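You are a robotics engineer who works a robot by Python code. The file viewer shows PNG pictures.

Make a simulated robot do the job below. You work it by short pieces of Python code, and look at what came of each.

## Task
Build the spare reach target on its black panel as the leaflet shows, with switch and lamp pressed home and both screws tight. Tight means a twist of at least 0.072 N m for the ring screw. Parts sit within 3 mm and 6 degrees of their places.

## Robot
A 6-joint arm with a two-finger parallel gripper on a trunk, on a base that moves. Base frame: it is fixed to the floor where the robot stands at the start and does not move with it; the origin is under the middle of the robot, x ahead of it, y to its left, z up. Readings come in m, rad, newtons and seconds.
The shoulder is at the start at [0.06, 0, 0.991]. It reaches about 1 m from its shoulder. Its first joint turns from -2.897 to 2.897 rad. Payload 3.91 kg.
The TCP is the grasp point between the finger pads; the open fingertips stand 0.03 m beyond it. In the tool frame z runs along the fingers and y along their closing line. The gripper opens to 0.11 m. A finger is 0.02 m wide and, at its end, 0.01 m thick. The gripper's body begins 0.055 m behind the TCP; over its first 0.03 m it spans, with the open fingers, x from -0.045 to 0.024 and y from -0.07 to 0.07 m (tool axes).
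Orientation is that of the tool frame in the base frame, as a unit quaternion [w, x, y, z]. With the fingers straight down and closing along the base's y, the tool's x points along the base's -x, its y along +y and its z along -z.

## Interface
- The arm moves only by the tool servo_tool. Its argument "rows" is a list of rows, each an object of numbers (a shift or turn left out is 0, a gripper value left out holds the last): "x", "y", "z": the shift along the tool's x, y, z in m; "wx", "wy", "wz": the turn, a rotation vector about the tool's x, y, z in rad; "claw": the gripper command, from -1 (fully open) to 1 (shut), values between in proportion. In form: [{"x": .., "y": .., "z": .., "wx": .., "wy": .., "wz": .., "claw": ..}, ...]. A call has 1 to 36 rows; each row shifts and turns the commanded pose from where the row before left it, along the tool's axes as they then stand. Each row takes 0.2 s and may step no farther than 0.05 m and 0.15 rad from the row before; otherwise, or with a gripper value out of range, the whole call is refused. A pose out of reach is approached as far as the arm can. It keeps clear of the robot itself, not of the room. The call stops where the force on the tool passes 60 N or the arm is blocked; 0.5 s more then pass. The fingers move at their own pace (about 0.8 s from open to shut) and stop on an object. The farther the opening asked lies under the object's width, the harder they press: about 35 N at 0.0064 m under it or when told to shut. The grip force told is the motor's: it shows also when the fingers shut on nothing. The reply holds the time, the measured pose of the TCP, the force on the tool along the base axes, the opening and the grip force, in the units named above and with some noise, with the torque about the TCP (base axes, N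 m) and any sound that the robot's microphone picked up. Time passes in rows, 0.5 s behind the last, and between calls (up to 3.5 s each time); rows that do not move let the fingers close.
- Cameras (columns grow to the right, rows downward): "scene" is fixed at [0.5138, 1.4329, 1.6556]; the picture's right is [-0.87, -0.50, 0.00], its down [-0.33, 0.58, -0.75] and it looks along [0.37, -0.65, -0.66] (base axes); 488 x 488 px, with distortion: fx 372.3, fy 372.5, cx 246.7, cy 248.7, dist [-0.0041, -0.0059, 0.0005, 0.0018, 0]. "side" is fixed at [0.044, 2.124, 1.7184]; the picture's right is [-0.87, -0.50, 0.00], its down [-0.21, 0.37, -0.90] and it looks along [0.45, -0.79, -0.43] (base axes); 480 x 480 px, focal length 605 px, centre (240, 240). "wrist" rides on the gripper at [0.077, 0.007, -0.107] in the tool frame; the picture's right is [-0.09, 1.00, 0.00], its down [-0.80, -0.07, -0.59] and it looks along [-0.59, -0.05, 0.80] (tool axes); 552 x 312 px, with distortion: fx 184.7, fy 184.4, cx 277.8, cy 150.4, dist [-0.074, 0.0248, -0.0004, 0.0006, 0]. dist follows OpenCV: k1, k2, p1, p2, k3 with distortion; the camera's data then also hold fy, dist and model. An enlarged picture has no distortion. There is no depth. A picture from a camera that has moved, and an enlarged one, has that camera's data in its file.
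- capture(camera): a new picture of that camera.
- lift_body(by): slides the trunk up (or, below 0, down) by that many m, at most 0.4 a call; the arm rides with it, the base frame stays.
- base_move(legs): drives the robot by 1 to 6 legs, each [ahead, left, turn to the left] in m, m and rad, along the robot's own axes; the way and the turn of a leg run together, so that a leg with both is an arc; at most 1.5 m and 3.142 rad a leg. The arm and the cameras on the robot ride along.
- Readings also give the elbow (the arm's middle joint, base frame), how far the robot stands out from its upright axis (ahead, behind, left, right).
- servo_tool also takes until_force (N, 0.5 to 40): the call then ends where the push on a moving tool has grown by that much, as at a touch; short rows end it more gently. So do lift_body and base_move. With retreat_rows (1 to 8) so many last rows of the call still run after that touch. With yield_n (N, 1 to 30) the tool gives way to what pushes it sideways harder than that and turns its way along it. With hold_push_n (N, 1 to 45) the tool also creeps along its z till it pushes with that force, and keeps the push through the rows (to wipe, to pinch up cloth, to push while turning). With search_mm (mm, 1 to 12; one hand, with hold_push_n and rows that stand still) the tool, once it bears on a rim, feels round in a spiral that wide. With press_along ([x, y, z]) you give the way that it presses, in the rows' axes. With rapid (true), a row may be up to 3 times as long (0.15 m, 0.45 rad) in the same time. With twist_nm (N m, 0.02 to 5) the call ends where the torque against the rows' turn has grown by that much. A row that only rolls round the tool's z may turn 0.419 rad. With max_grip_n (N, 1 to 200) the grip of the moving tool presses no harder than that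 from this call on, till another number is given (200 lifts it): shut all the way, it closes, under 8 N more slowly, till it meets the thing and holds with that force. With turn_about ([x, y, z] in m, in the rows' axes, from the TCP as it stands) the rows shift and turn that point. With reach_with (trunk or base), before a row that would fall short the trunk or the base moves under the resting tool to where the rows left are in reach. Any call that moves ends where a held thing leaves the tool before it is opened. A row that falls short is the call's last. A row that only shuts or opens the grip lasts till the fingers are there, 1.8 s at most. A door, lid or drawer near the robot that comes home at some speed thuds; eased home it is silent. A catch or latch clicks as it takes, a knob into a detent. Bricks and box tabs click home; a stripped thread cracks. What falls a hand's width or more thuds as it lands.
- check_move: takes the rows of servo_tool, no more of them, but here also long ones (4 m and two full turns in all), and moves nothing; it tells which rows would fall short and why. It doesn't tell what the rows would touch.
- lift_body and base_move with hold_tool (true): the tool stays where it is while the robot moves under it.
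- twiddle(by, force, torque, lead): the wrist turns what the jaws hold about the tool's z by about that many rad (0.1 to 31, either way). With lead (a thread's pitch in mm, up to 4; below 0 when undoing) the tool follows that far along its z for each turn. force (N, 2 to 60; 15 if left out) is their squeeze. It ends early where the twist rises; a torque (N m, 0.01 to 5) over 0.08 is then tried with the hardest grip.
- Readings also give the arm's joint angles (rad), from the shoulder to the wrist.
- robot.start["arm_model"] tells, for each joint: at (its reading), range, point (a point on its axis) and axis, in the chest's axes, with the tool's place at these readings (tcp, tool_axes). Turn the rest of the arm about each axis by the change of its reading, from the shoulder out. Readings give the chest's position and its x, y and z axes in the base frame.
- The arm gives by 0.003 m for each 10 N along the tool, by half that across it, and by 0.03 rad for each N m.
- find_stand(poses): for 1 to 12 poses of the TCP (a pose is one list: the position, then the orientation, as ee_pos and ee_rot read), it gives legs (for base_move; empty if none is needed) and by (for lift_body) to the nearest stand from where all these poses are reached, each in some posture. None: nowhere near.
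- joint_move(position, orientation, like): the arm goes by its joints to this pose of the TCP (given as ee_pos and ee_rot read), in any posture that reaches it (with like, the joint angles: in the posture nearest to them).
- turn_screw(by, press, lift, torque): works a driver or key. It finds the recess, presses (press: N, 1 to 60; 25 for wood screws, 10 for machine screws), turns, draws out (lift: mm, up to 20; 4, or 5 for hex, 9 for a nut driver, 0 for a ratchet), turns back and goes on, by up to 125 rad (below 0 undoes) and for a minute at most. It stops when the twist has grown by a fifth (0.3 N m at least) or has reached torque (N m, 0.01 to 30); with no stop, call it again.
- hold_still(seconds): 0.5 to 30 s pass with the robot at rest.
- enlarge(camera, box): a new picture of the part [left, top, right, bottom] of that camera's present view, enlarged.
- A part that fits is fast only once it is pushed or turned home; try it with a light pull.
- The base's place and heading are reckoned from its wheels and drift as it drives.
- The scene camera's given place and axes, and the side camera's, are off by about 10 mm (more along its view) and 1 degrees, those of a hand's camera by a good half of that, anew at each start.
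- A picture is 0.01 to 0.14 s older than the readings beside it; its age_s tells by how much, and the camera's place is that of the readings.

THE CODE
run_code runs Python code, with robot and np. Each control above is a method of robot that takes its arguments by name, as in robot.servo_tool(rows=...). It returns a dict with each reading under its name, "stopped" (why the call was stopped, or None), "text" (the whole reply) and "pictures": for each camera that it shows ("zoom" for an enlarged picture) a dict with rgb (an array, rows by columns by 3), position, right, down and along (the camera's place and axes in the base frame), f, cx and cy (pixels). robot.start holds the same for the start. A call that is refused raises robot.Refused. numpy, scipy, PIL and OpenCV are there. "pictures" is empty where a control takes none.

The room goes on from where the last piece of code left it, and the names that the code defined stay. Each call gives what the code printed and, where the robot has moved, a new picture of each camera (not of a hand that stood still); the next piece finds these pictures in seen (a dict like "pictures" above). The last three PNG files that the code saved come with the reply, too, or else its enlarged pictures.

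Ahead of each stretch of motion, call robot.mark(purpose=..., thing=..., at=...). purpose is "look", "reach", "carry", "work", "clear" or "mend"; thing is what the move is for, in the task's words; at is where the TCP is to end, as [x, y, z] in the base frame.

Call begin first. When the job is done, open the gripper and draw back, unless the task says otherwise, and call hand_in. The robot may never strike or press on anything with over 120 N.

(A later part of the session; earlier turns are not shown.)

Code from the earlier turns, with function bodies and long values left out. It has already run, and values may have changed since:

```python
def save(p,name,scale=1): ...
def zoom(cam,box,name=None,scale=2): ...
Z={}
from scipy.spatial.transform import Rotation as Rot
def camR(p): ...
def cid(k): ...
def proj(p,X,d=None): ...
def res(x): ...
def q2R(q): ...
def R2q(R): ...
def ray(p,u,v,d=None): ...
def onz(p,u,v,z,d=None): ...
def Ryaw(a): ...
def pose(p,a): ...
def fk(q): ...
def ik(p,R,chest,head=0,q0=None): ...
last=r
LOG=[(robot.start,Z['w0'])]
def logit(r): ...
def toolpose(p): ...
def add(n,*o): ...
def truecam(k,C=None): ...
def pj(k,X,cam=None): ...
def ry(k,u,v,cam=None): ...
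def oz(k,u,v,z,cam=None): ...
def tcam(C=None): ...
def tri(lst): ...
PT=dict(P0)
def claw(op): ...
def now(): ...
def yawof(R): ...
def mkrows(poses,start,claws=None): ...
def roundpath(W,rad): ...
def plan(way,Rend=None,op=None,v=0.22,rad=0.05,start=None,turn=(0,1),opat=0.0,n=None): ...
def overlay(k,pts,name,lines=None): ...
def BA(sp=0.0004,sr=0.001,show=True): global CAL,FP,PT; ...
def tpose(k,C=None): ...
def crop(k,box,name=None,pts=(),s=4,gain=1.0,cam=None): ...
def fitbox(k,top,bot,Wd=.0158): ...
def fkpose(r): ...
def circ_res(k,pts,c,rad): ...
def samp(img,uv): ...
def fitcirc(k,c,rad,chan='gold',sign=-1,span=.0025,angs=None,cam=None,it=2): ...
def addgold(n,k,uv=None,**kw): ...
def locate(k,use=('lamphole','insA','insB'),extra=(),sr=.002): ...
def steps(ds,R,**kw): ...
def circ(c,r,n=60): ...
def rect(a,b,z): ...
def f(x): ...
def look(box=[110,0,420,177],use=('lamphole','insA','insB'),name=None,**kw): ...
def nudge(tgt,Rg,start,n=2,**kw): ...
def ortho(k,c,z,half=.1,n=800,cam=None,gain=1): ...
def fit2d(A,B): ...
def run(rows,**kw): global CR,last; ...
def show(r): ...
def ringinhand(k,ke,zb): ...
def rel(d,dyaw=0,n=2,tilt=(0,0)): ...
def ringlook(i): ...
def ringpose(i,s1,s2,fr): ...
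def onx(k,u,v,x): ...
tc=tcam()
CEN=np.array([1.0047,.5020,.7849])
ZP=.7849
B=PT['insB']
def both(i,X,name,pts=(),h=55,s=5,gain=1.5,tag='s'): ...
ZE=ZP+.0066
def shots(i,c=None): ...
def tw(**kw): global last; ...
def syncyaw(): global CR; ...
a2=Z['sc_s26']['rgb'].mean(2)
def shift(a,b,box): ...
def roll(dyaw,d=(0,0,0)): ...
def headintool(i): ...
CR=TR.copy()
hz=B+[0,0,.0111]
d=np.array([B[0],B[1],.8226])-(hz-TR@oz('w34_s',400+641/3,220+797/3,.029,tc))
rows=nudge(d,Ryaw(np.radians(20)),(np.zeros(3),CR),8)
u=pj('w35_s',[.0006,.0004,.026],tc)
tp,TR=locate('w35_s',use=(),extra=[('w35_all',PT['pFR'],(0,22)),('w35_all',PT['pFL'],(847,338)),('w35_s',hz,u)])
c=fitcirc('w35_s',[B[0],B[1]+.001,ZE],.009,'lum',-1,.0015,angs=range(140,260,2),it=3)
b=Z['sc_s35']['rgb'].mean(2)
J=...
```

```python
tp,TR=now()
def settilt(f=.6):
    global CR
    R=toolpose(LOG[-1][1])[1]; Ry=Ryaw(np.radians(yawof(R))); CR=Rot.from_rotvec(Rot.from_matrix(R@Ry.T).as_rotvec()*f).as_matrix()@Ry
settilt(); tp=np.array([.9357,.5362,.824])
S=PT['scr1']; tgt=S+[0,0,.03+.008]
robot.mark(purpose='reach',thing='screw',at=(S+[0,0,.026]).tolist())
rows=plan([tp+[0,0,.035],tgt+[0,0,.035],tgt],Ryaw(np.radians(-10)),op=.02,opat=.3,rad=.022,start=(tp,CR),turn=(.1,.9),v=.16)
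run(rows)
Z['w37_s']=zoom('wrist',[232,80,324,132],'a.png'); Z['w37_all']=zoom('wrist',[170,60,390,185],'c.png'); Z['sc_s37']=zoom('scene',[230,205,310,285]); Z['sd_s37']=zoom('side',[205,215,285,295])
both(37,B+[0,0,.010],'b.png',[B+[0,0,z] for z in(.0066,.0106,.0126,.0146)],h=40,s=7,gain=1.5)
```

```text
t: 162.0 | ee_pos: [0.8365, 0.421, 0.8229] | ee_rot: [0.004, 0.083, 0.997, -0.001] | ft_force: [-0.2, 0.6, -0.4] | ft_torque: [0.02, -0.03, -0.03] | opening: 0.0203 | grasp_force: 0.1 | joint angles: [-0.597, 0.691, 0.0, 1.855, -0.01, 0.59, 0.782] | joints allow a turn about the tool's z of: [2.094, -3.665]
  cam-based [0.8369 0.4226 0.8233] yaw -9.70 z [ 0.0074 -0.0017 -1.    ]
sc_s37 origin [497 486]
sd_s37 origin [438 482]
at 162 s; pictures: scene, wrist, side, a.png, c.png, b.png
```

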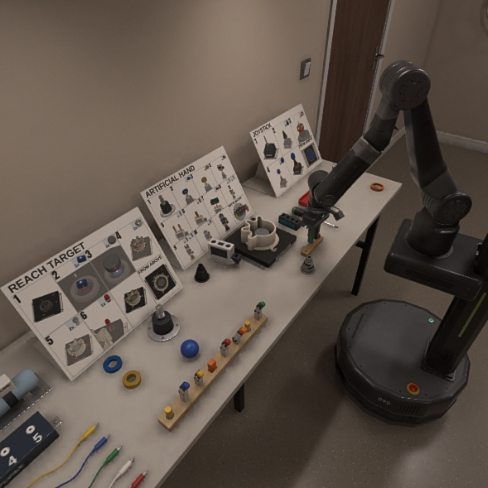

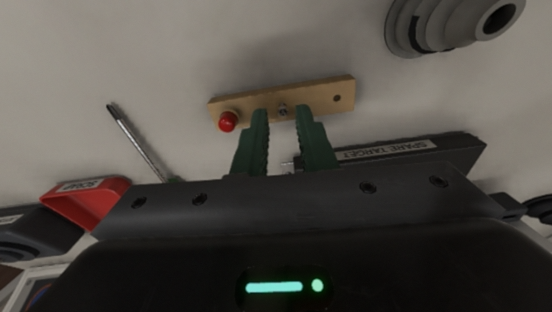

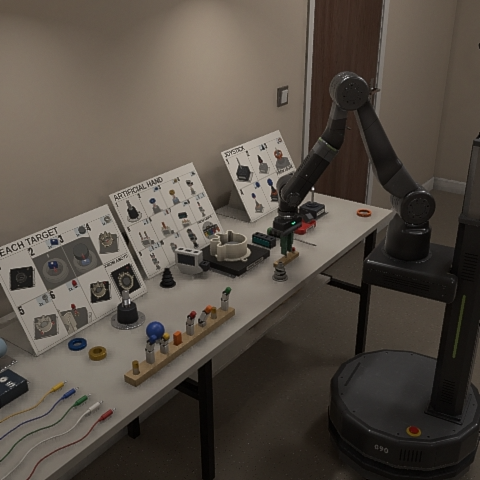

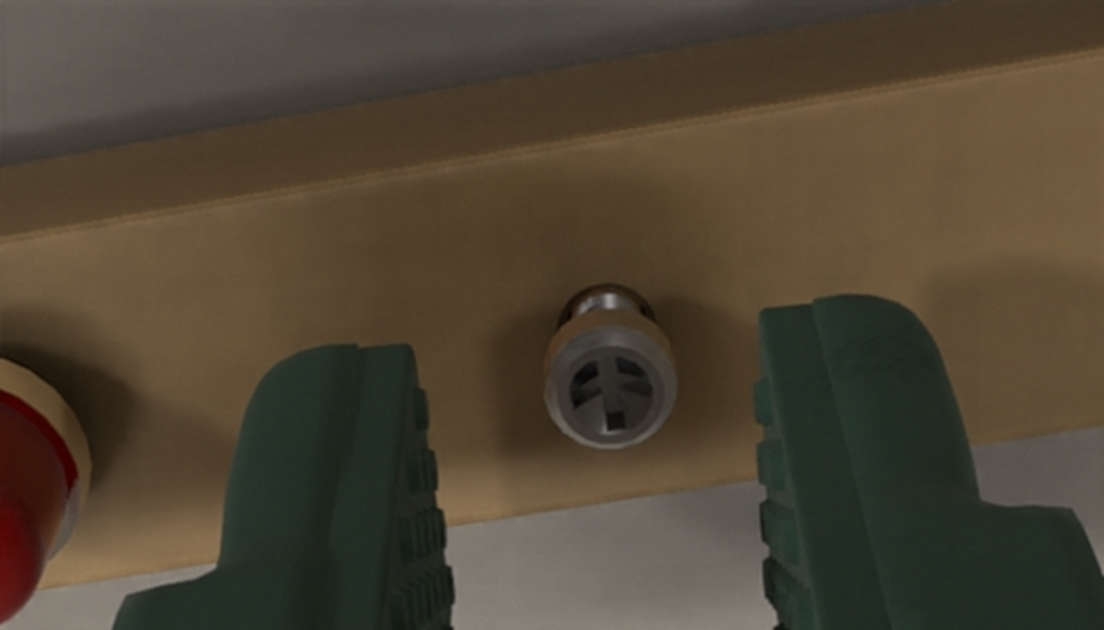

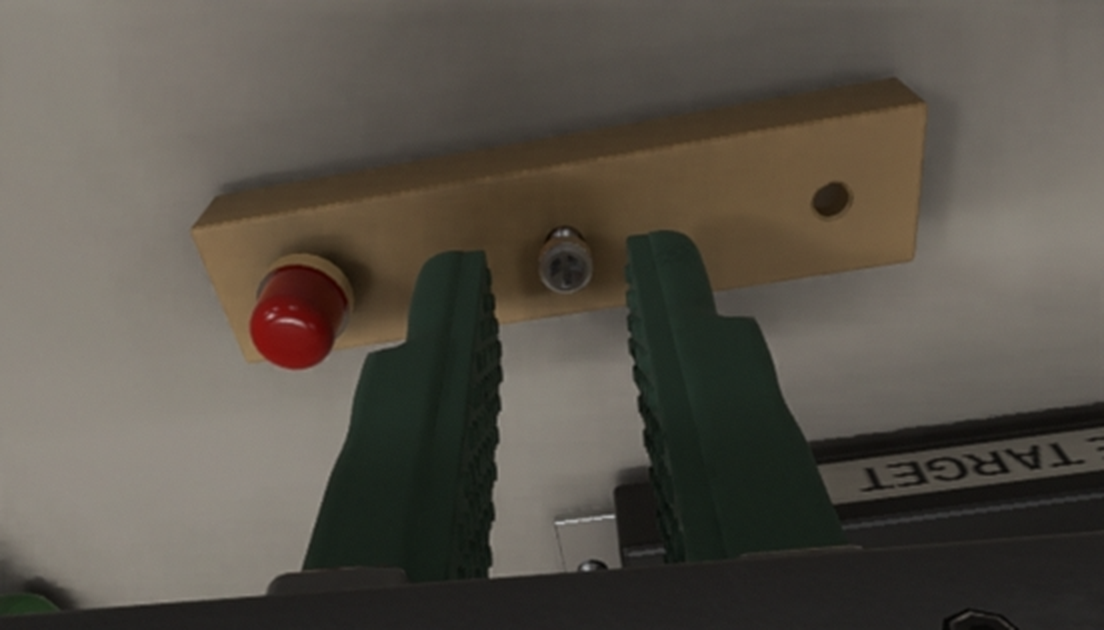

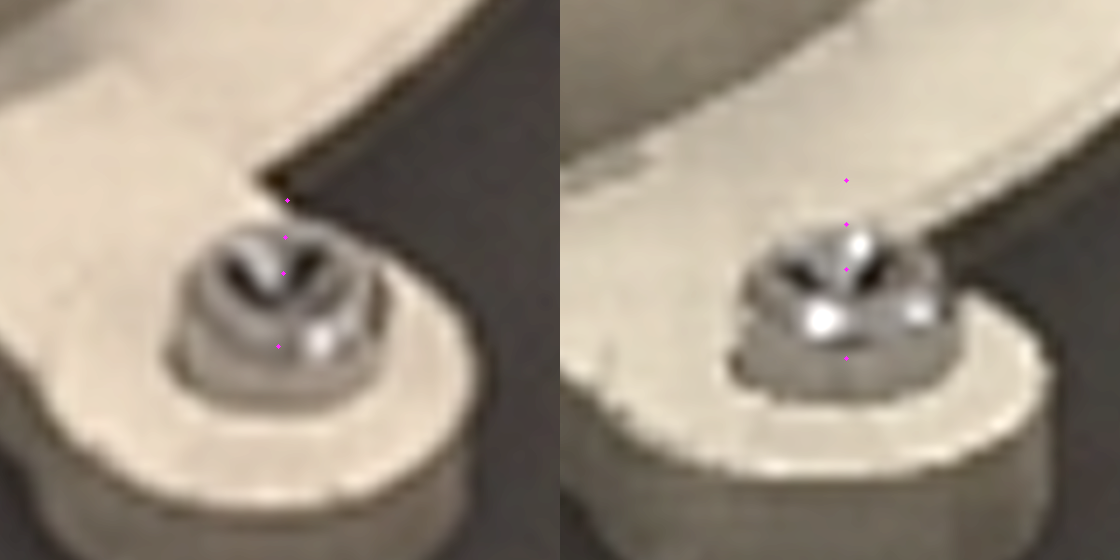

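```python
tp,TR=locate('w37_s',use=(),extra=[('w37_s',PT['scr1'],(611.5,394.5)),('w37_all',PT['stripA'],(927,102)),('w37_all',PT['stripB'],(191,229))])
print(TR.T@(S-tp))
settilt(.5)
d=S+[0,0,.03-.0042]-tp; print(d)
Rg=Ryaw(np.radians(-10))
rows=mkrows([(d*[1,1,.35],Rg),(d*[1,1,.75],Rg),(d,Rg)],(np.zeros(3),CR))
run(rows)
h=headintool(38); save(Z['w38_s'],'a.png',2); Z['w38_all']=zoom('wrist',[170,60,390,185],'c.png')
```

```text
located [0.8365 0.4209 0.8221] yaw -9.77 [ 0.0077 -0.0007 -1.    ] tip [0.8367 0.4209 0.7921] res [-0.482  -0.428   0.5255  0.7658  0.4479  0.1824]
[0.0013 0.0012 0.0376]
[-0.0008  0.0014 -0.0118]
t: 162.9 | ee_pos: [0.8358, 0.4212, 0.8099] | ee_rot: [0.0, 0.088, 0.996, 0.002] | ft_force: [-0.3, -0.5, 0.1] | ft_torque: [-0.02, 0.05, 0.0] | opening: 0.0203 | grasp_force: 0.1 | joint angles: [-0.595, 0.721, 0.0, 1.855, 0.005, 0.56, 0.775] | joints allow a turn about the tool's z of: [2.094, -3.665]
  cam-based [0.8357 0.4219 0.8112] yaw -10.24 z [ 0.0001  0.0047 -1.    ]
head in tool (array([-0.0003,  0.0003,  0.026 ]), np.float64(0.0028555925094395844), 5.422878930351829e-05, 90)
at 163 s; pictures: scene, wrist, side, a.png, c.png
```

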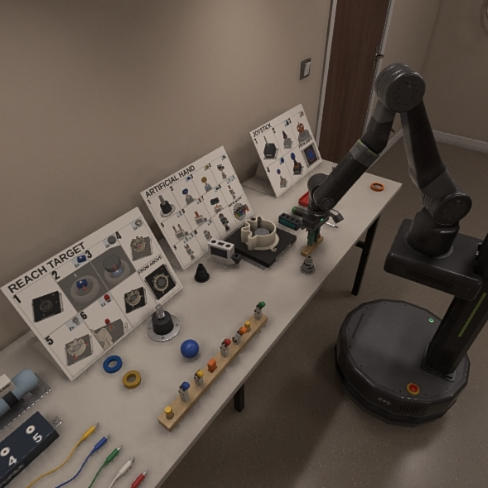

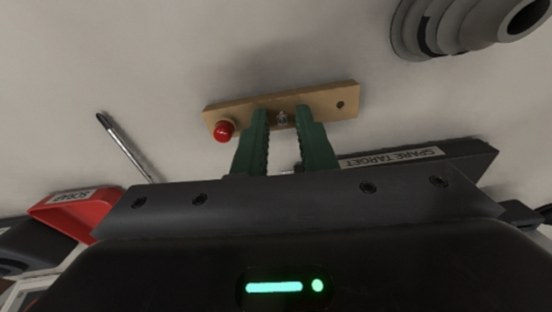

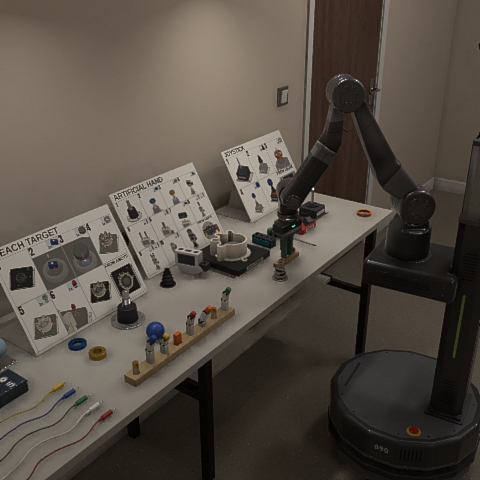

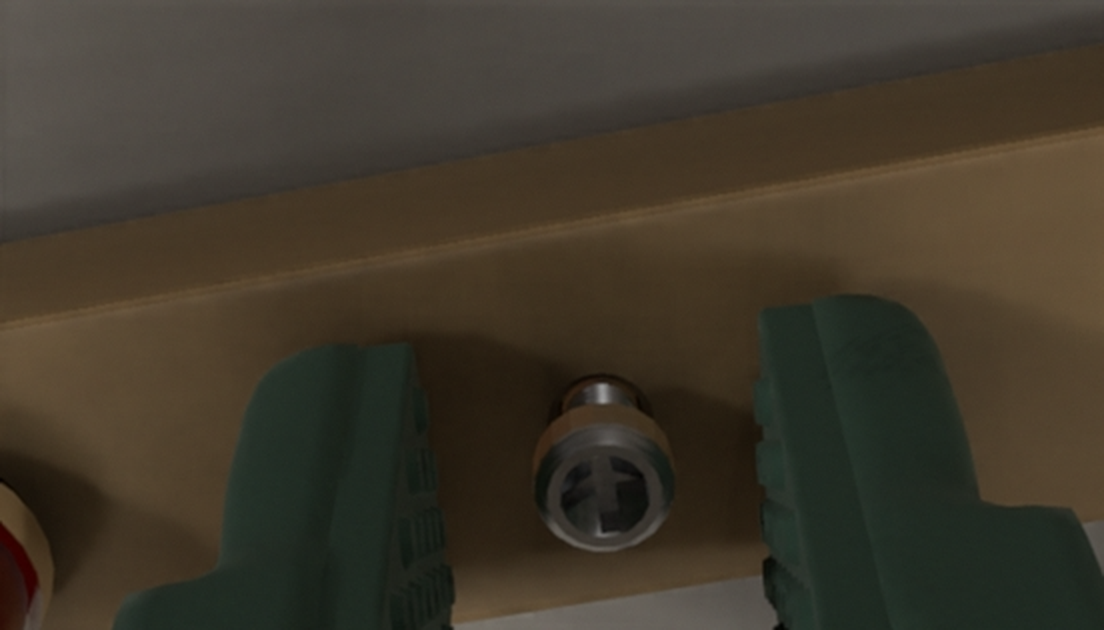

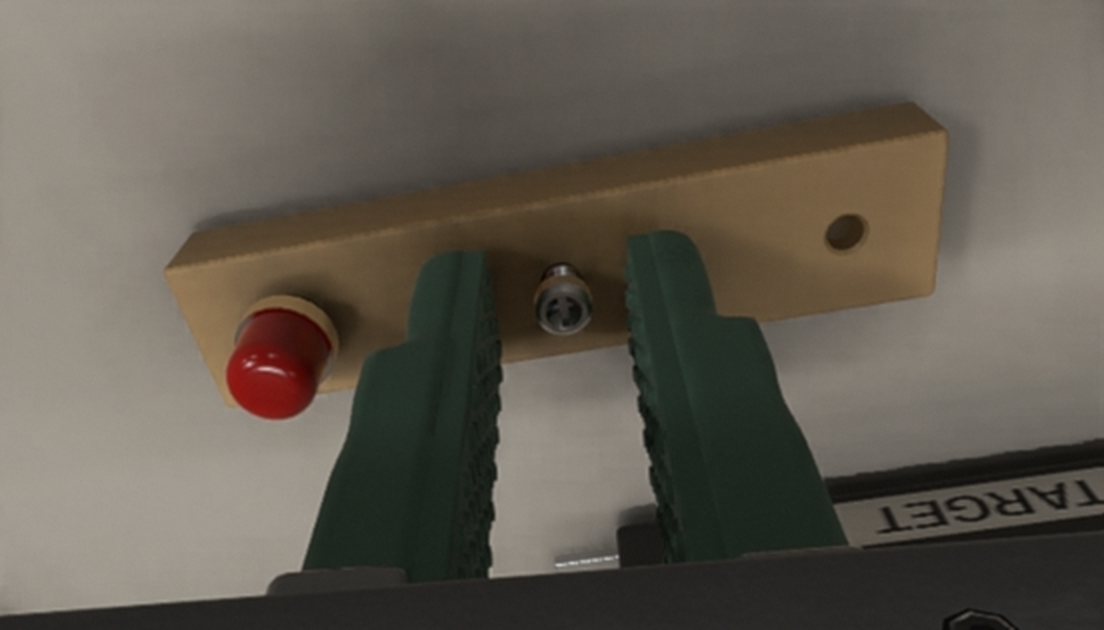

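```python
tp,TR=locate('w38_s',use=(),extra=[('w38_s',PT['scr1'],(604.5,496)),('w38_all',PT['stripA'],(949,129)),('w38_all',PT['stripB'],(163,271))]); print(TR.T@(S-tp))
run([dict(claw=1.0)])
assert .007<last['opening']<.009
A=PT['insA']; tgt=np.array([A[0],A[1]+.0002,.8375])
robot.mark(purpose='carry',thing='screw',at=[float(A[0]),float(A[1]),.825])
rows=plan([tp+[0,0,.045],tgt+[-.02,-.012,.02],tgt+[0,0,.012],tgt],Ryaw(np.radians(-22)),rad=.025,start=(tp,CR),turn=(.15,.8),v=.16)
run(rows)
Z['w39_s']=zoom('wrist',[232,80,324,132],'a.png'); Z['w39_all']=zoom('wrist',[150,0,470,182],'b.png'); Z['sc_s39']=zoom('scene',[230,185,310,265],'c.png'); Z['sd_s39']=zoom('side',[205,195,285,275])
```

```text
located [0.8361 0.4217 0.8092] yaw -10.32 [ 0.0004  0.0059 -1.    ] tip [0.8361 0.4219 0.7792] res [-0.2226 -0.0864  0.102   0.4131  0.4478 -0.3341]
[0.0005 0.0004 0.0246]
t: 163.7 | ee_pos: [0.8356, 0.4214, 0.8104] | ee_rot: [0.0, 0.088, 0.996, 0.002] | ft_force: [-0.3, -0.4, -0.8] | mean force: [-0.17, 0.21, 0.59] | ft_torque: [-0.04, -0.02, -0.02] | opening: 0.0078 | grasp_force: 35.2 | joint angles: [-0.595, 0.721, 0.0, 1.855, 0.005, 0.562, 0.777] | joints allow a turn about the tool's z of: [2.094, -3.665]
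  cam-based [0.8366 0.4224 0.8108] yaw -10.24 z [-0.0003  0.0047 -1.    ]
t: 166.2 | ee_pos: [1.0049, 0.4273, 0.84] | ee_rot: [-0.001, 0.193, 0.981, -0.001] | ft_force: [-0.1, 0.3, 0.4] | ft_torque: [0.01, 0.04, -0.02] | opening: 0.0078 | grasp_force: 35.1 | joint angles: [-0.431, 0.883, 0.0, 1.339, 0.0, 0.922, 0.826] | joints allow a turn about the tool's z of: [2.094, -3.84]
  cam-based [1.0036 0.427  0.8393] yaw -22.33 z [-0.0033  0.0001 -1.    ]
at 166 s; pictures: scene, wrist, side, a.png, b.png, c.png
```

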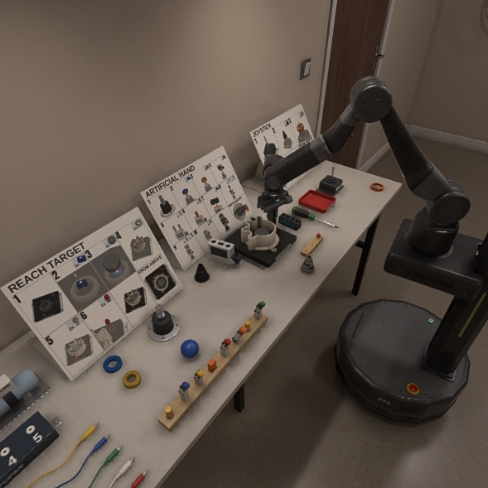

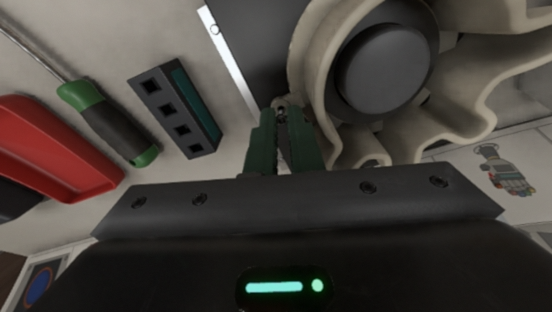

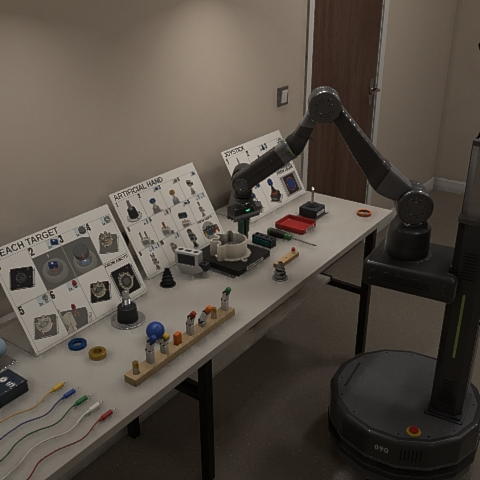

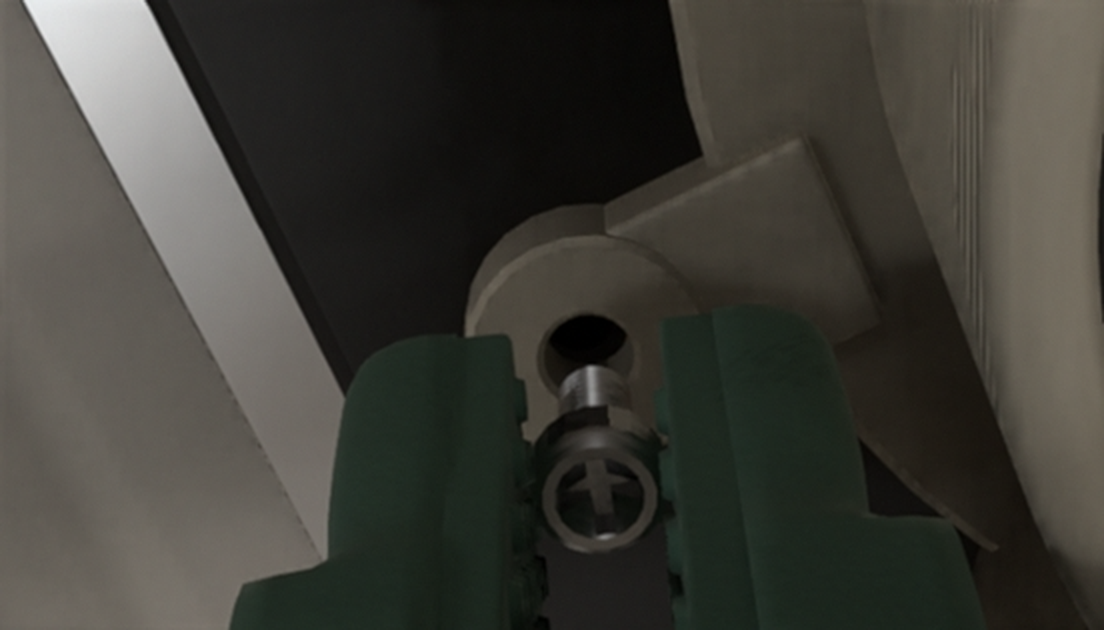

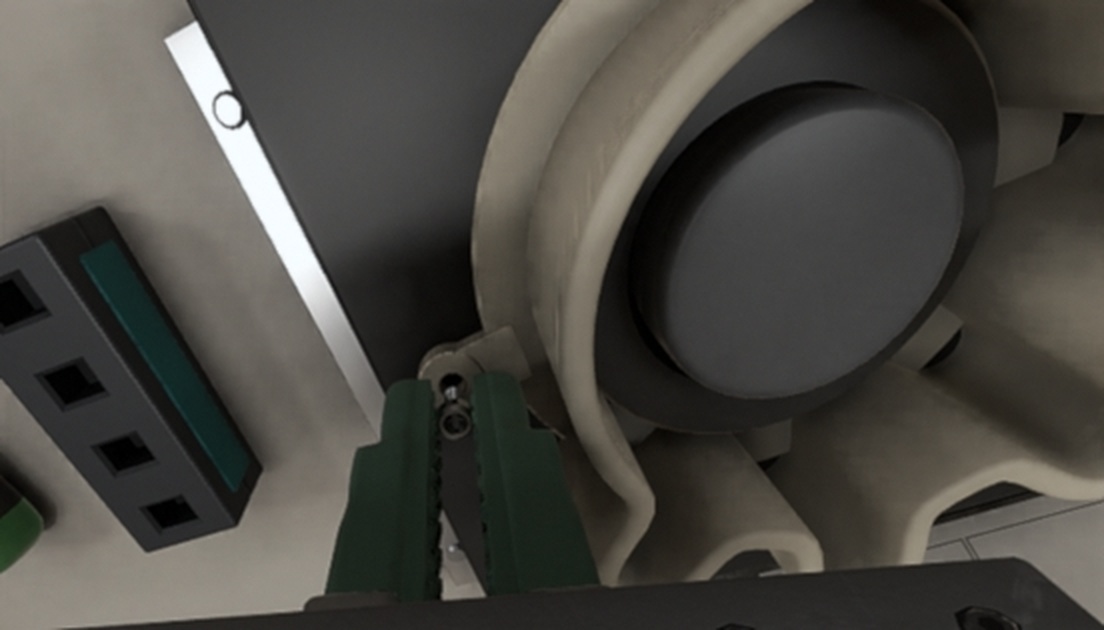

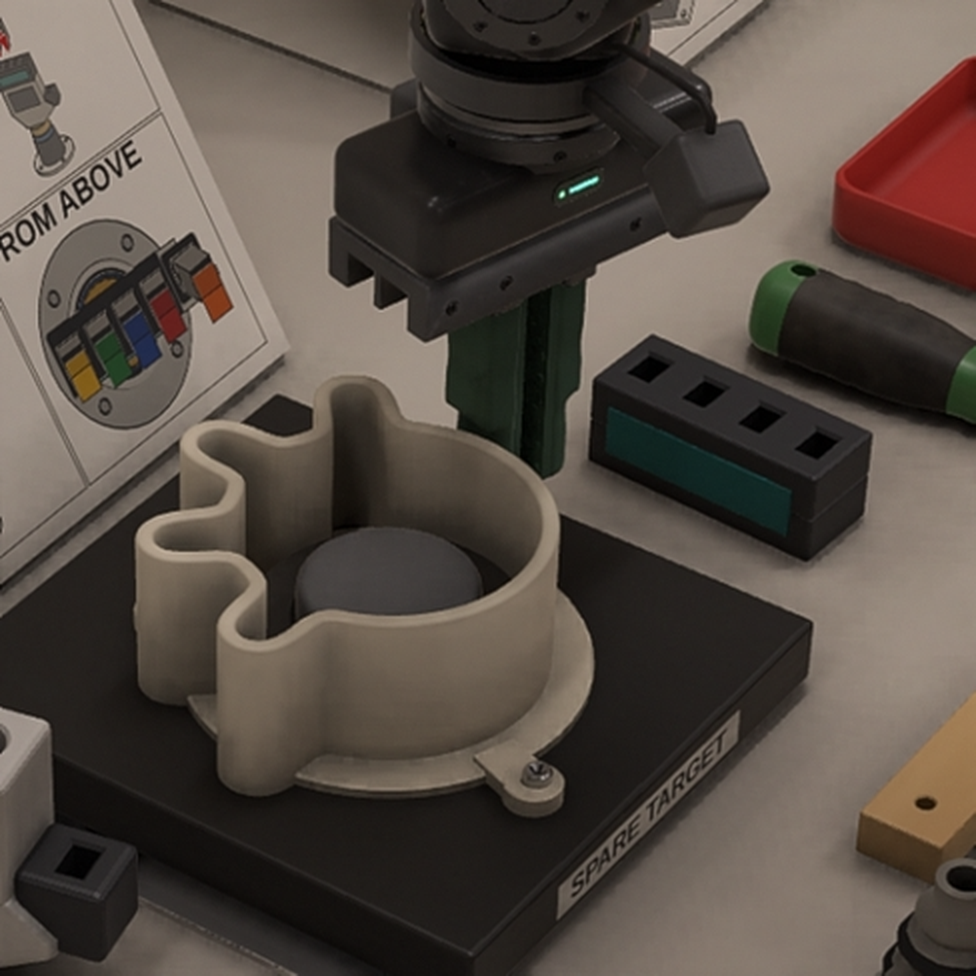

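```python
EA=np.array([1.0034,.4263,ZE])
c=fitcirc('w39_s',oz('w39_s',588,356,ZE-.0003),.0032,'lum',1,.001,angs=range(90,230,3),it=3); print(c); u=pj('w39_s',c[0])
cb=fitcirc('w39_all',[CEN[0],CEN[1],ZP+.016],.0438,'lum',1,.003,angs=range(-50,100,2),it=3); print(cb); ub=pj('w39_all',cb[0])
tp,TR=locate('w39_s',use=(),extra=[('w39_s',EA-[0,0,.0003],u),('w39_all',PT['boltFR'],(227,109)),('w39_all',np.array([CEN[0],CEN[1],ZP+.016]),ub)])
print('hole in tool',TR.T@(EA-tp),'thread',TR.T@(A-tp)); print('head',oz('w39_s',600.5,499,.0252,tc),'tip',oz('w39_s',593,398,.0391,tc))
tipT=oz('w39_s',593,398,.0391,tc)
crop('w39_s',[500,280,700,460],'a.png',list(circ(tp+TR@tipT,.0024,24))+list(circ(EA,.0036,24))+list(circ(A,.0034,24)),s=5,gain=3);
```

```text
(array([1.0038, 0.4265, 0.7912]), np.float64(0.003175250702618811), 2.0480933951225622e-05, 47)
(array([1.0055, 0.5024, 0.8009]), np.float64(0.04320042615390697), 0.00013191251728252723, 75)
located [1.0034 0.4267 0.8385] yaw -22.34 [-0.0001  0.0011 -1.    ] tip [1.0034 0.4267 0.8085] res [-1.0902  1.0124  3.2791 -0.7227  0.2645 -2.4474]
hole in tool [-0.0002 -0.0004  0.047 ] thread [-0.0005 -0.0006  0.0536]
head [-0.      0.0001  0.0252] tip [ 0.0004 -0.0001  0.0391]
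at 166 s; pictures: a.png
```

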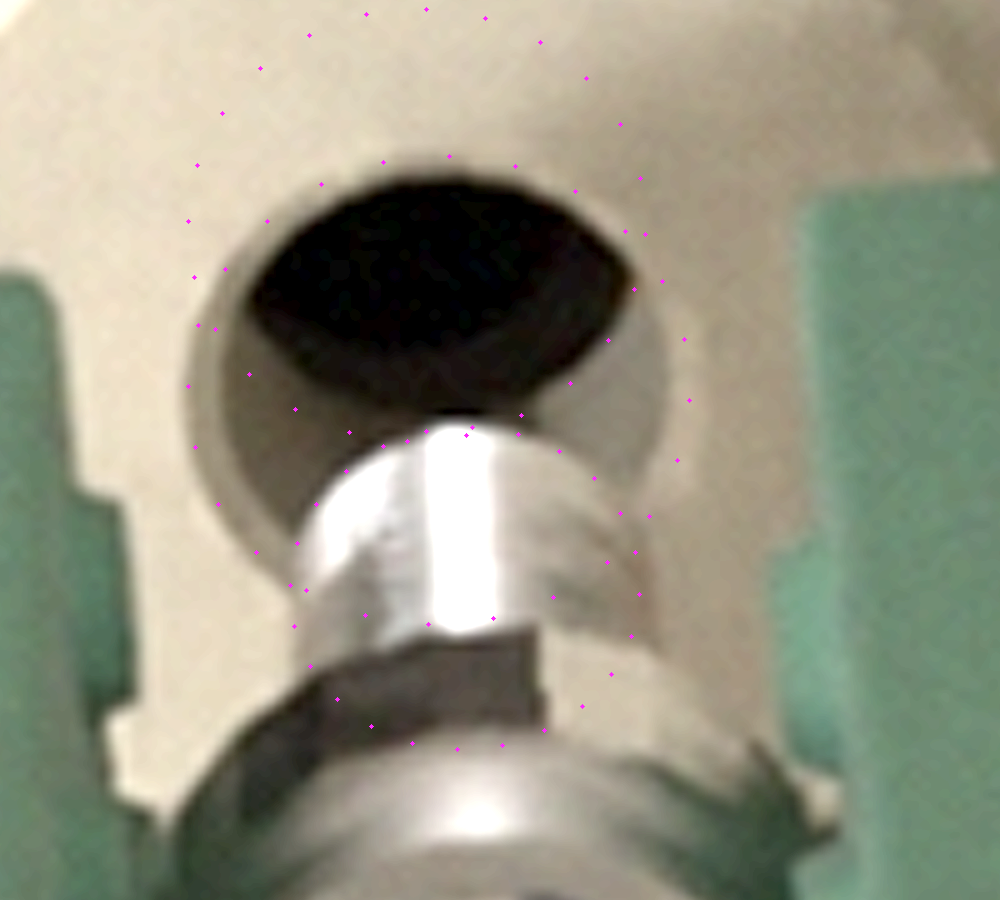

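```python
run([dict(x=-.0002,y=-.0004,z=.003),dict(x=-.0002,y=-.0002,z=.003)])
Z['w40_s']=zoom('wrist',[232,80,324,132]); crop('w40_s',[450,220,750,560],'a.png',s=3,gain=2.5)
for z in(.0408,.0413,.0418): print(fitcirc('w40_s',[0,0,z],.0032,'lum',1,.001,angs=range(-65,65,2),it=3,cam=tc))
```

```text
t: 166.8 | ee_pos: [1.0029, 0.4276, 0.8332] | ee_rot: [-0.001, 0.193, 0.981, -0.001] | ft_force: [0.3, -0.3, -1.1] | ft_torque: [-0.01, 0.0, 0.0] | opening: 0.0078 | grasp_force: 35.1 | joint angles: [-0.429, 0.892, 0.0, 1.342, 0.0, 0.909, 0.826] | joints allow a turn about the tool's z of: [2.094, -3.84]
  cam-based [1.0026 0.427  0.8335] yaw -22.23 z [-0.0019 -0.0004 -1.    ]
(array([ 0.0002, -0.0001,  0.0408]), np.float64(0.0031468740166479226), 1.931836863532793e-05, 65)
(array([-0.    , -0.0001,  0.0413]), np.float64(0.0031584873503901394), 1.8798667267102675e-05, 65)
(array([-0.0002, -0.0001,  0.0418]), np.float64(0.0031742463133431053), 2.048534839645816e-05, 65)
at 167 s; pictures: scene, wrist, side, a.png
```

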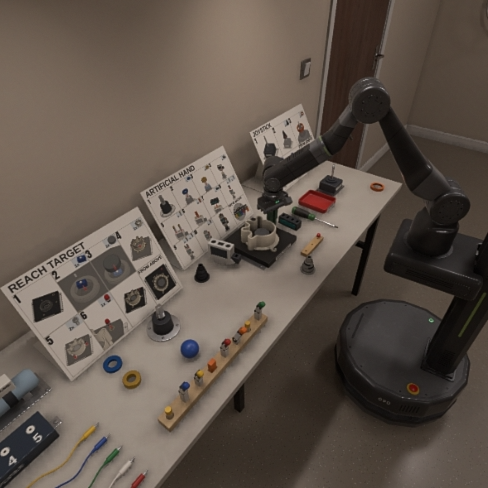

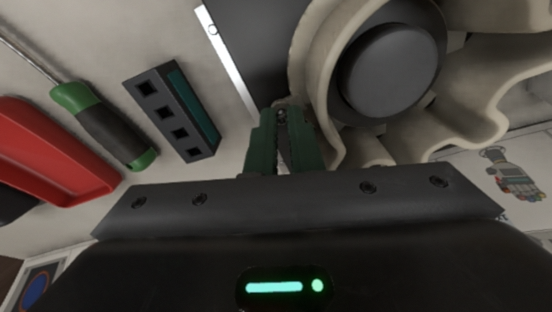

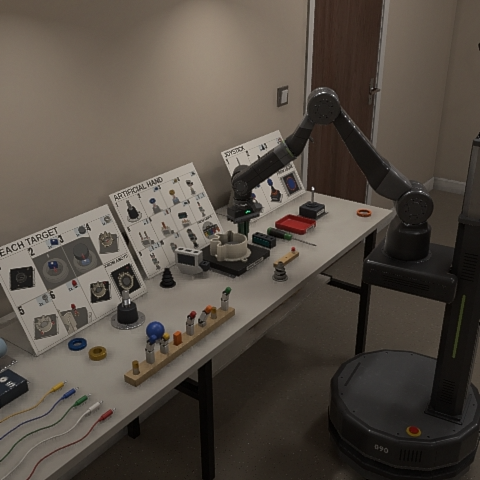

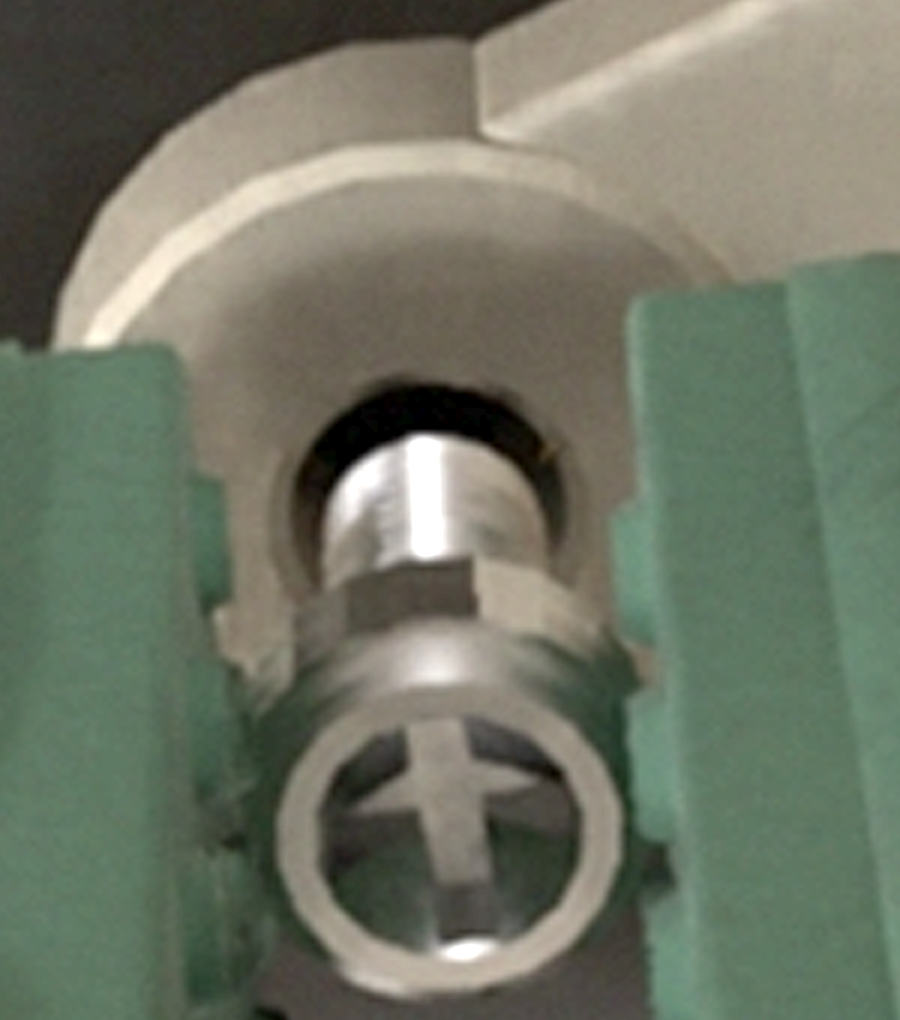

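```python
run([dict(x=-.0005,y=-.0002,z=.0015)]+[dict(z=.002)]*3+[dict(z=.001)]*5,until_force=3)
Z['w41_s']=zoom('wrist',[232,80,324,132]); crop('w41_s',[450,220,750,560],'a.png',s=3,gain=2.5); Z['w41_all']=zoom('wrist',[150,0,470,182])
```

```text
t: 168.6 | ee_pos: [1.0055, 0.4254, 0.8263] | ee_rot: [-0.001, 0.193, 0.981, -0.001] | ft_force: [0.3, 1.1, 0.1] | ft_torque: [0.04, 0.0, -0.02] | opening: 0.0078 | grasp_force: 35.1 | joint angles: [-0.428, 0.904, 0.0, 1.344, 0.0, 0.894, 0.824] | joints allow a turn about the tool's z of: [2.094, -3.84] | stopped in row 6: the force on the tool changed by as much as was asked; the commanded pose now lies on the row's line, as far along as the tool got
  cam-based [1.0031 0.4261 0.826 ] yaw -22.19 z [-0.0054 -0.0018 -1.    ]
at 169 s; pictures: scene, wrist, side, a.png
```

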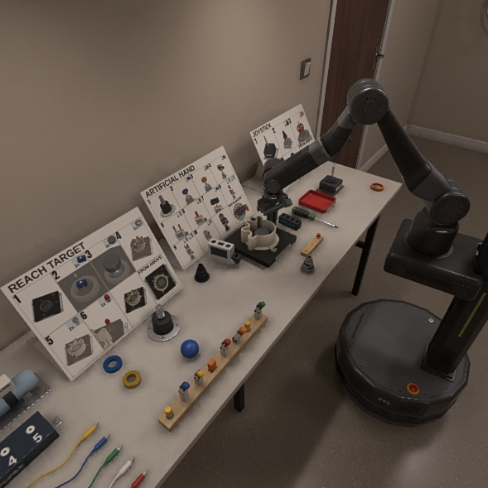

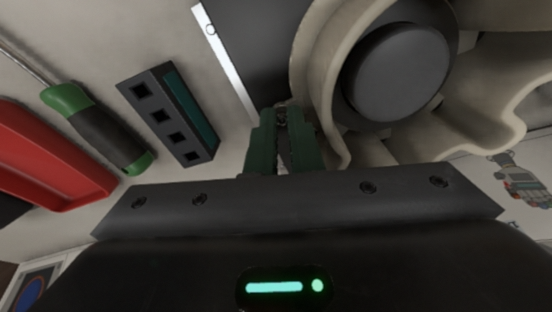

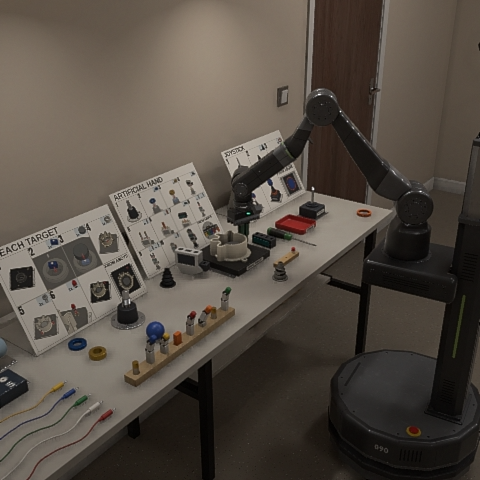

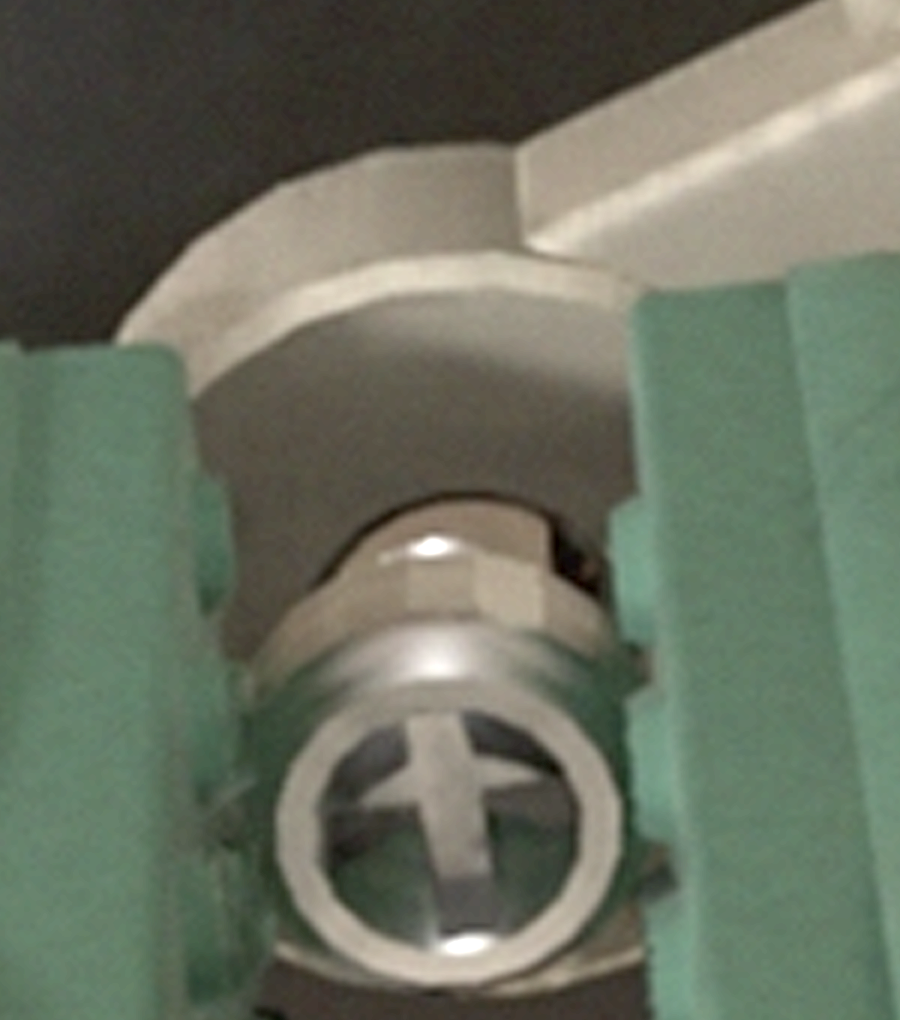

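```python
robot.mark(purpose='work',thing='screw',at=[float(A[0]),float(A[1]),.8225])
run([dict(y=.0002,z=.0008),{},{}])
Z['w42_s']=zoom('wrist',[232,80,324,132]); print(last['mean force'])
r=tw(by=12.8,force=15,torque=.08,lead=.8); syncyaw()
Z['w43_all']=zoom('wrist',[110,0,470,205],'b.png'); Z['sc_s43']=zoom('scene',[230,185,310,265],'c.png'); headintool(43); crop('w43_s',[400,220,800,560],'a.png',s=3,gain=2);
```

```text
t: 169.2 | ee_pos: [1.0055, 0.4254, 0.8263] | ee_rot: [-0.001, 0.193, 0.981, -0.001] | ft_force: [-0.7, -0.6, 3.1] | mean force: [0.07, 0.16, 2.21] | ft_torque: [-0.01, 0.0, 0.0] | opening: 0.0078 | grasp_force: 35.0 | joint angles: [-0.429, 0.906, 0.0, 1.344, 0.0, 0.894, 0.824] | joints allow a turn about the tool's z of: [2.094, -3.84]
  cam-based [1.003  0.4261 0.8259] yaw -22.19 z [-0.0052 -0.0019 -1.    ]
[0.07, 0.16, 2.21]
t: 199.5 | ee_pos: [1.0047, 0.4263, 0.8242] | ee_rot: [0.005, 0.311, 0.951, -0.002] | ft_force: [0.0, 0.8, 0.9] | mean force: [0.03, 0.04, -0.26] | ft_torque: [-0.01, 0.01, 0.0] | opening: 0.016 | grasp_force: 0.1 | joint angles: [-0.431, 0.906, 0.0, 1.353, -0.012, 0.878, 1.079] | fingers rolled: 12.793 | strokes: 6
  cam-based [1.0036 0.4259 0.8237] yaw -36.21 z [ 0.0081 -0.0069 -0.9999]
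head in tool (array([0.0003, 0.    , 0.026 ]), np.float64(0.002849932830481691), 3.414809414164642e-05, 90)
at 200 s; pictures: scene, wrist, side, b.png, c.png, a.png
```

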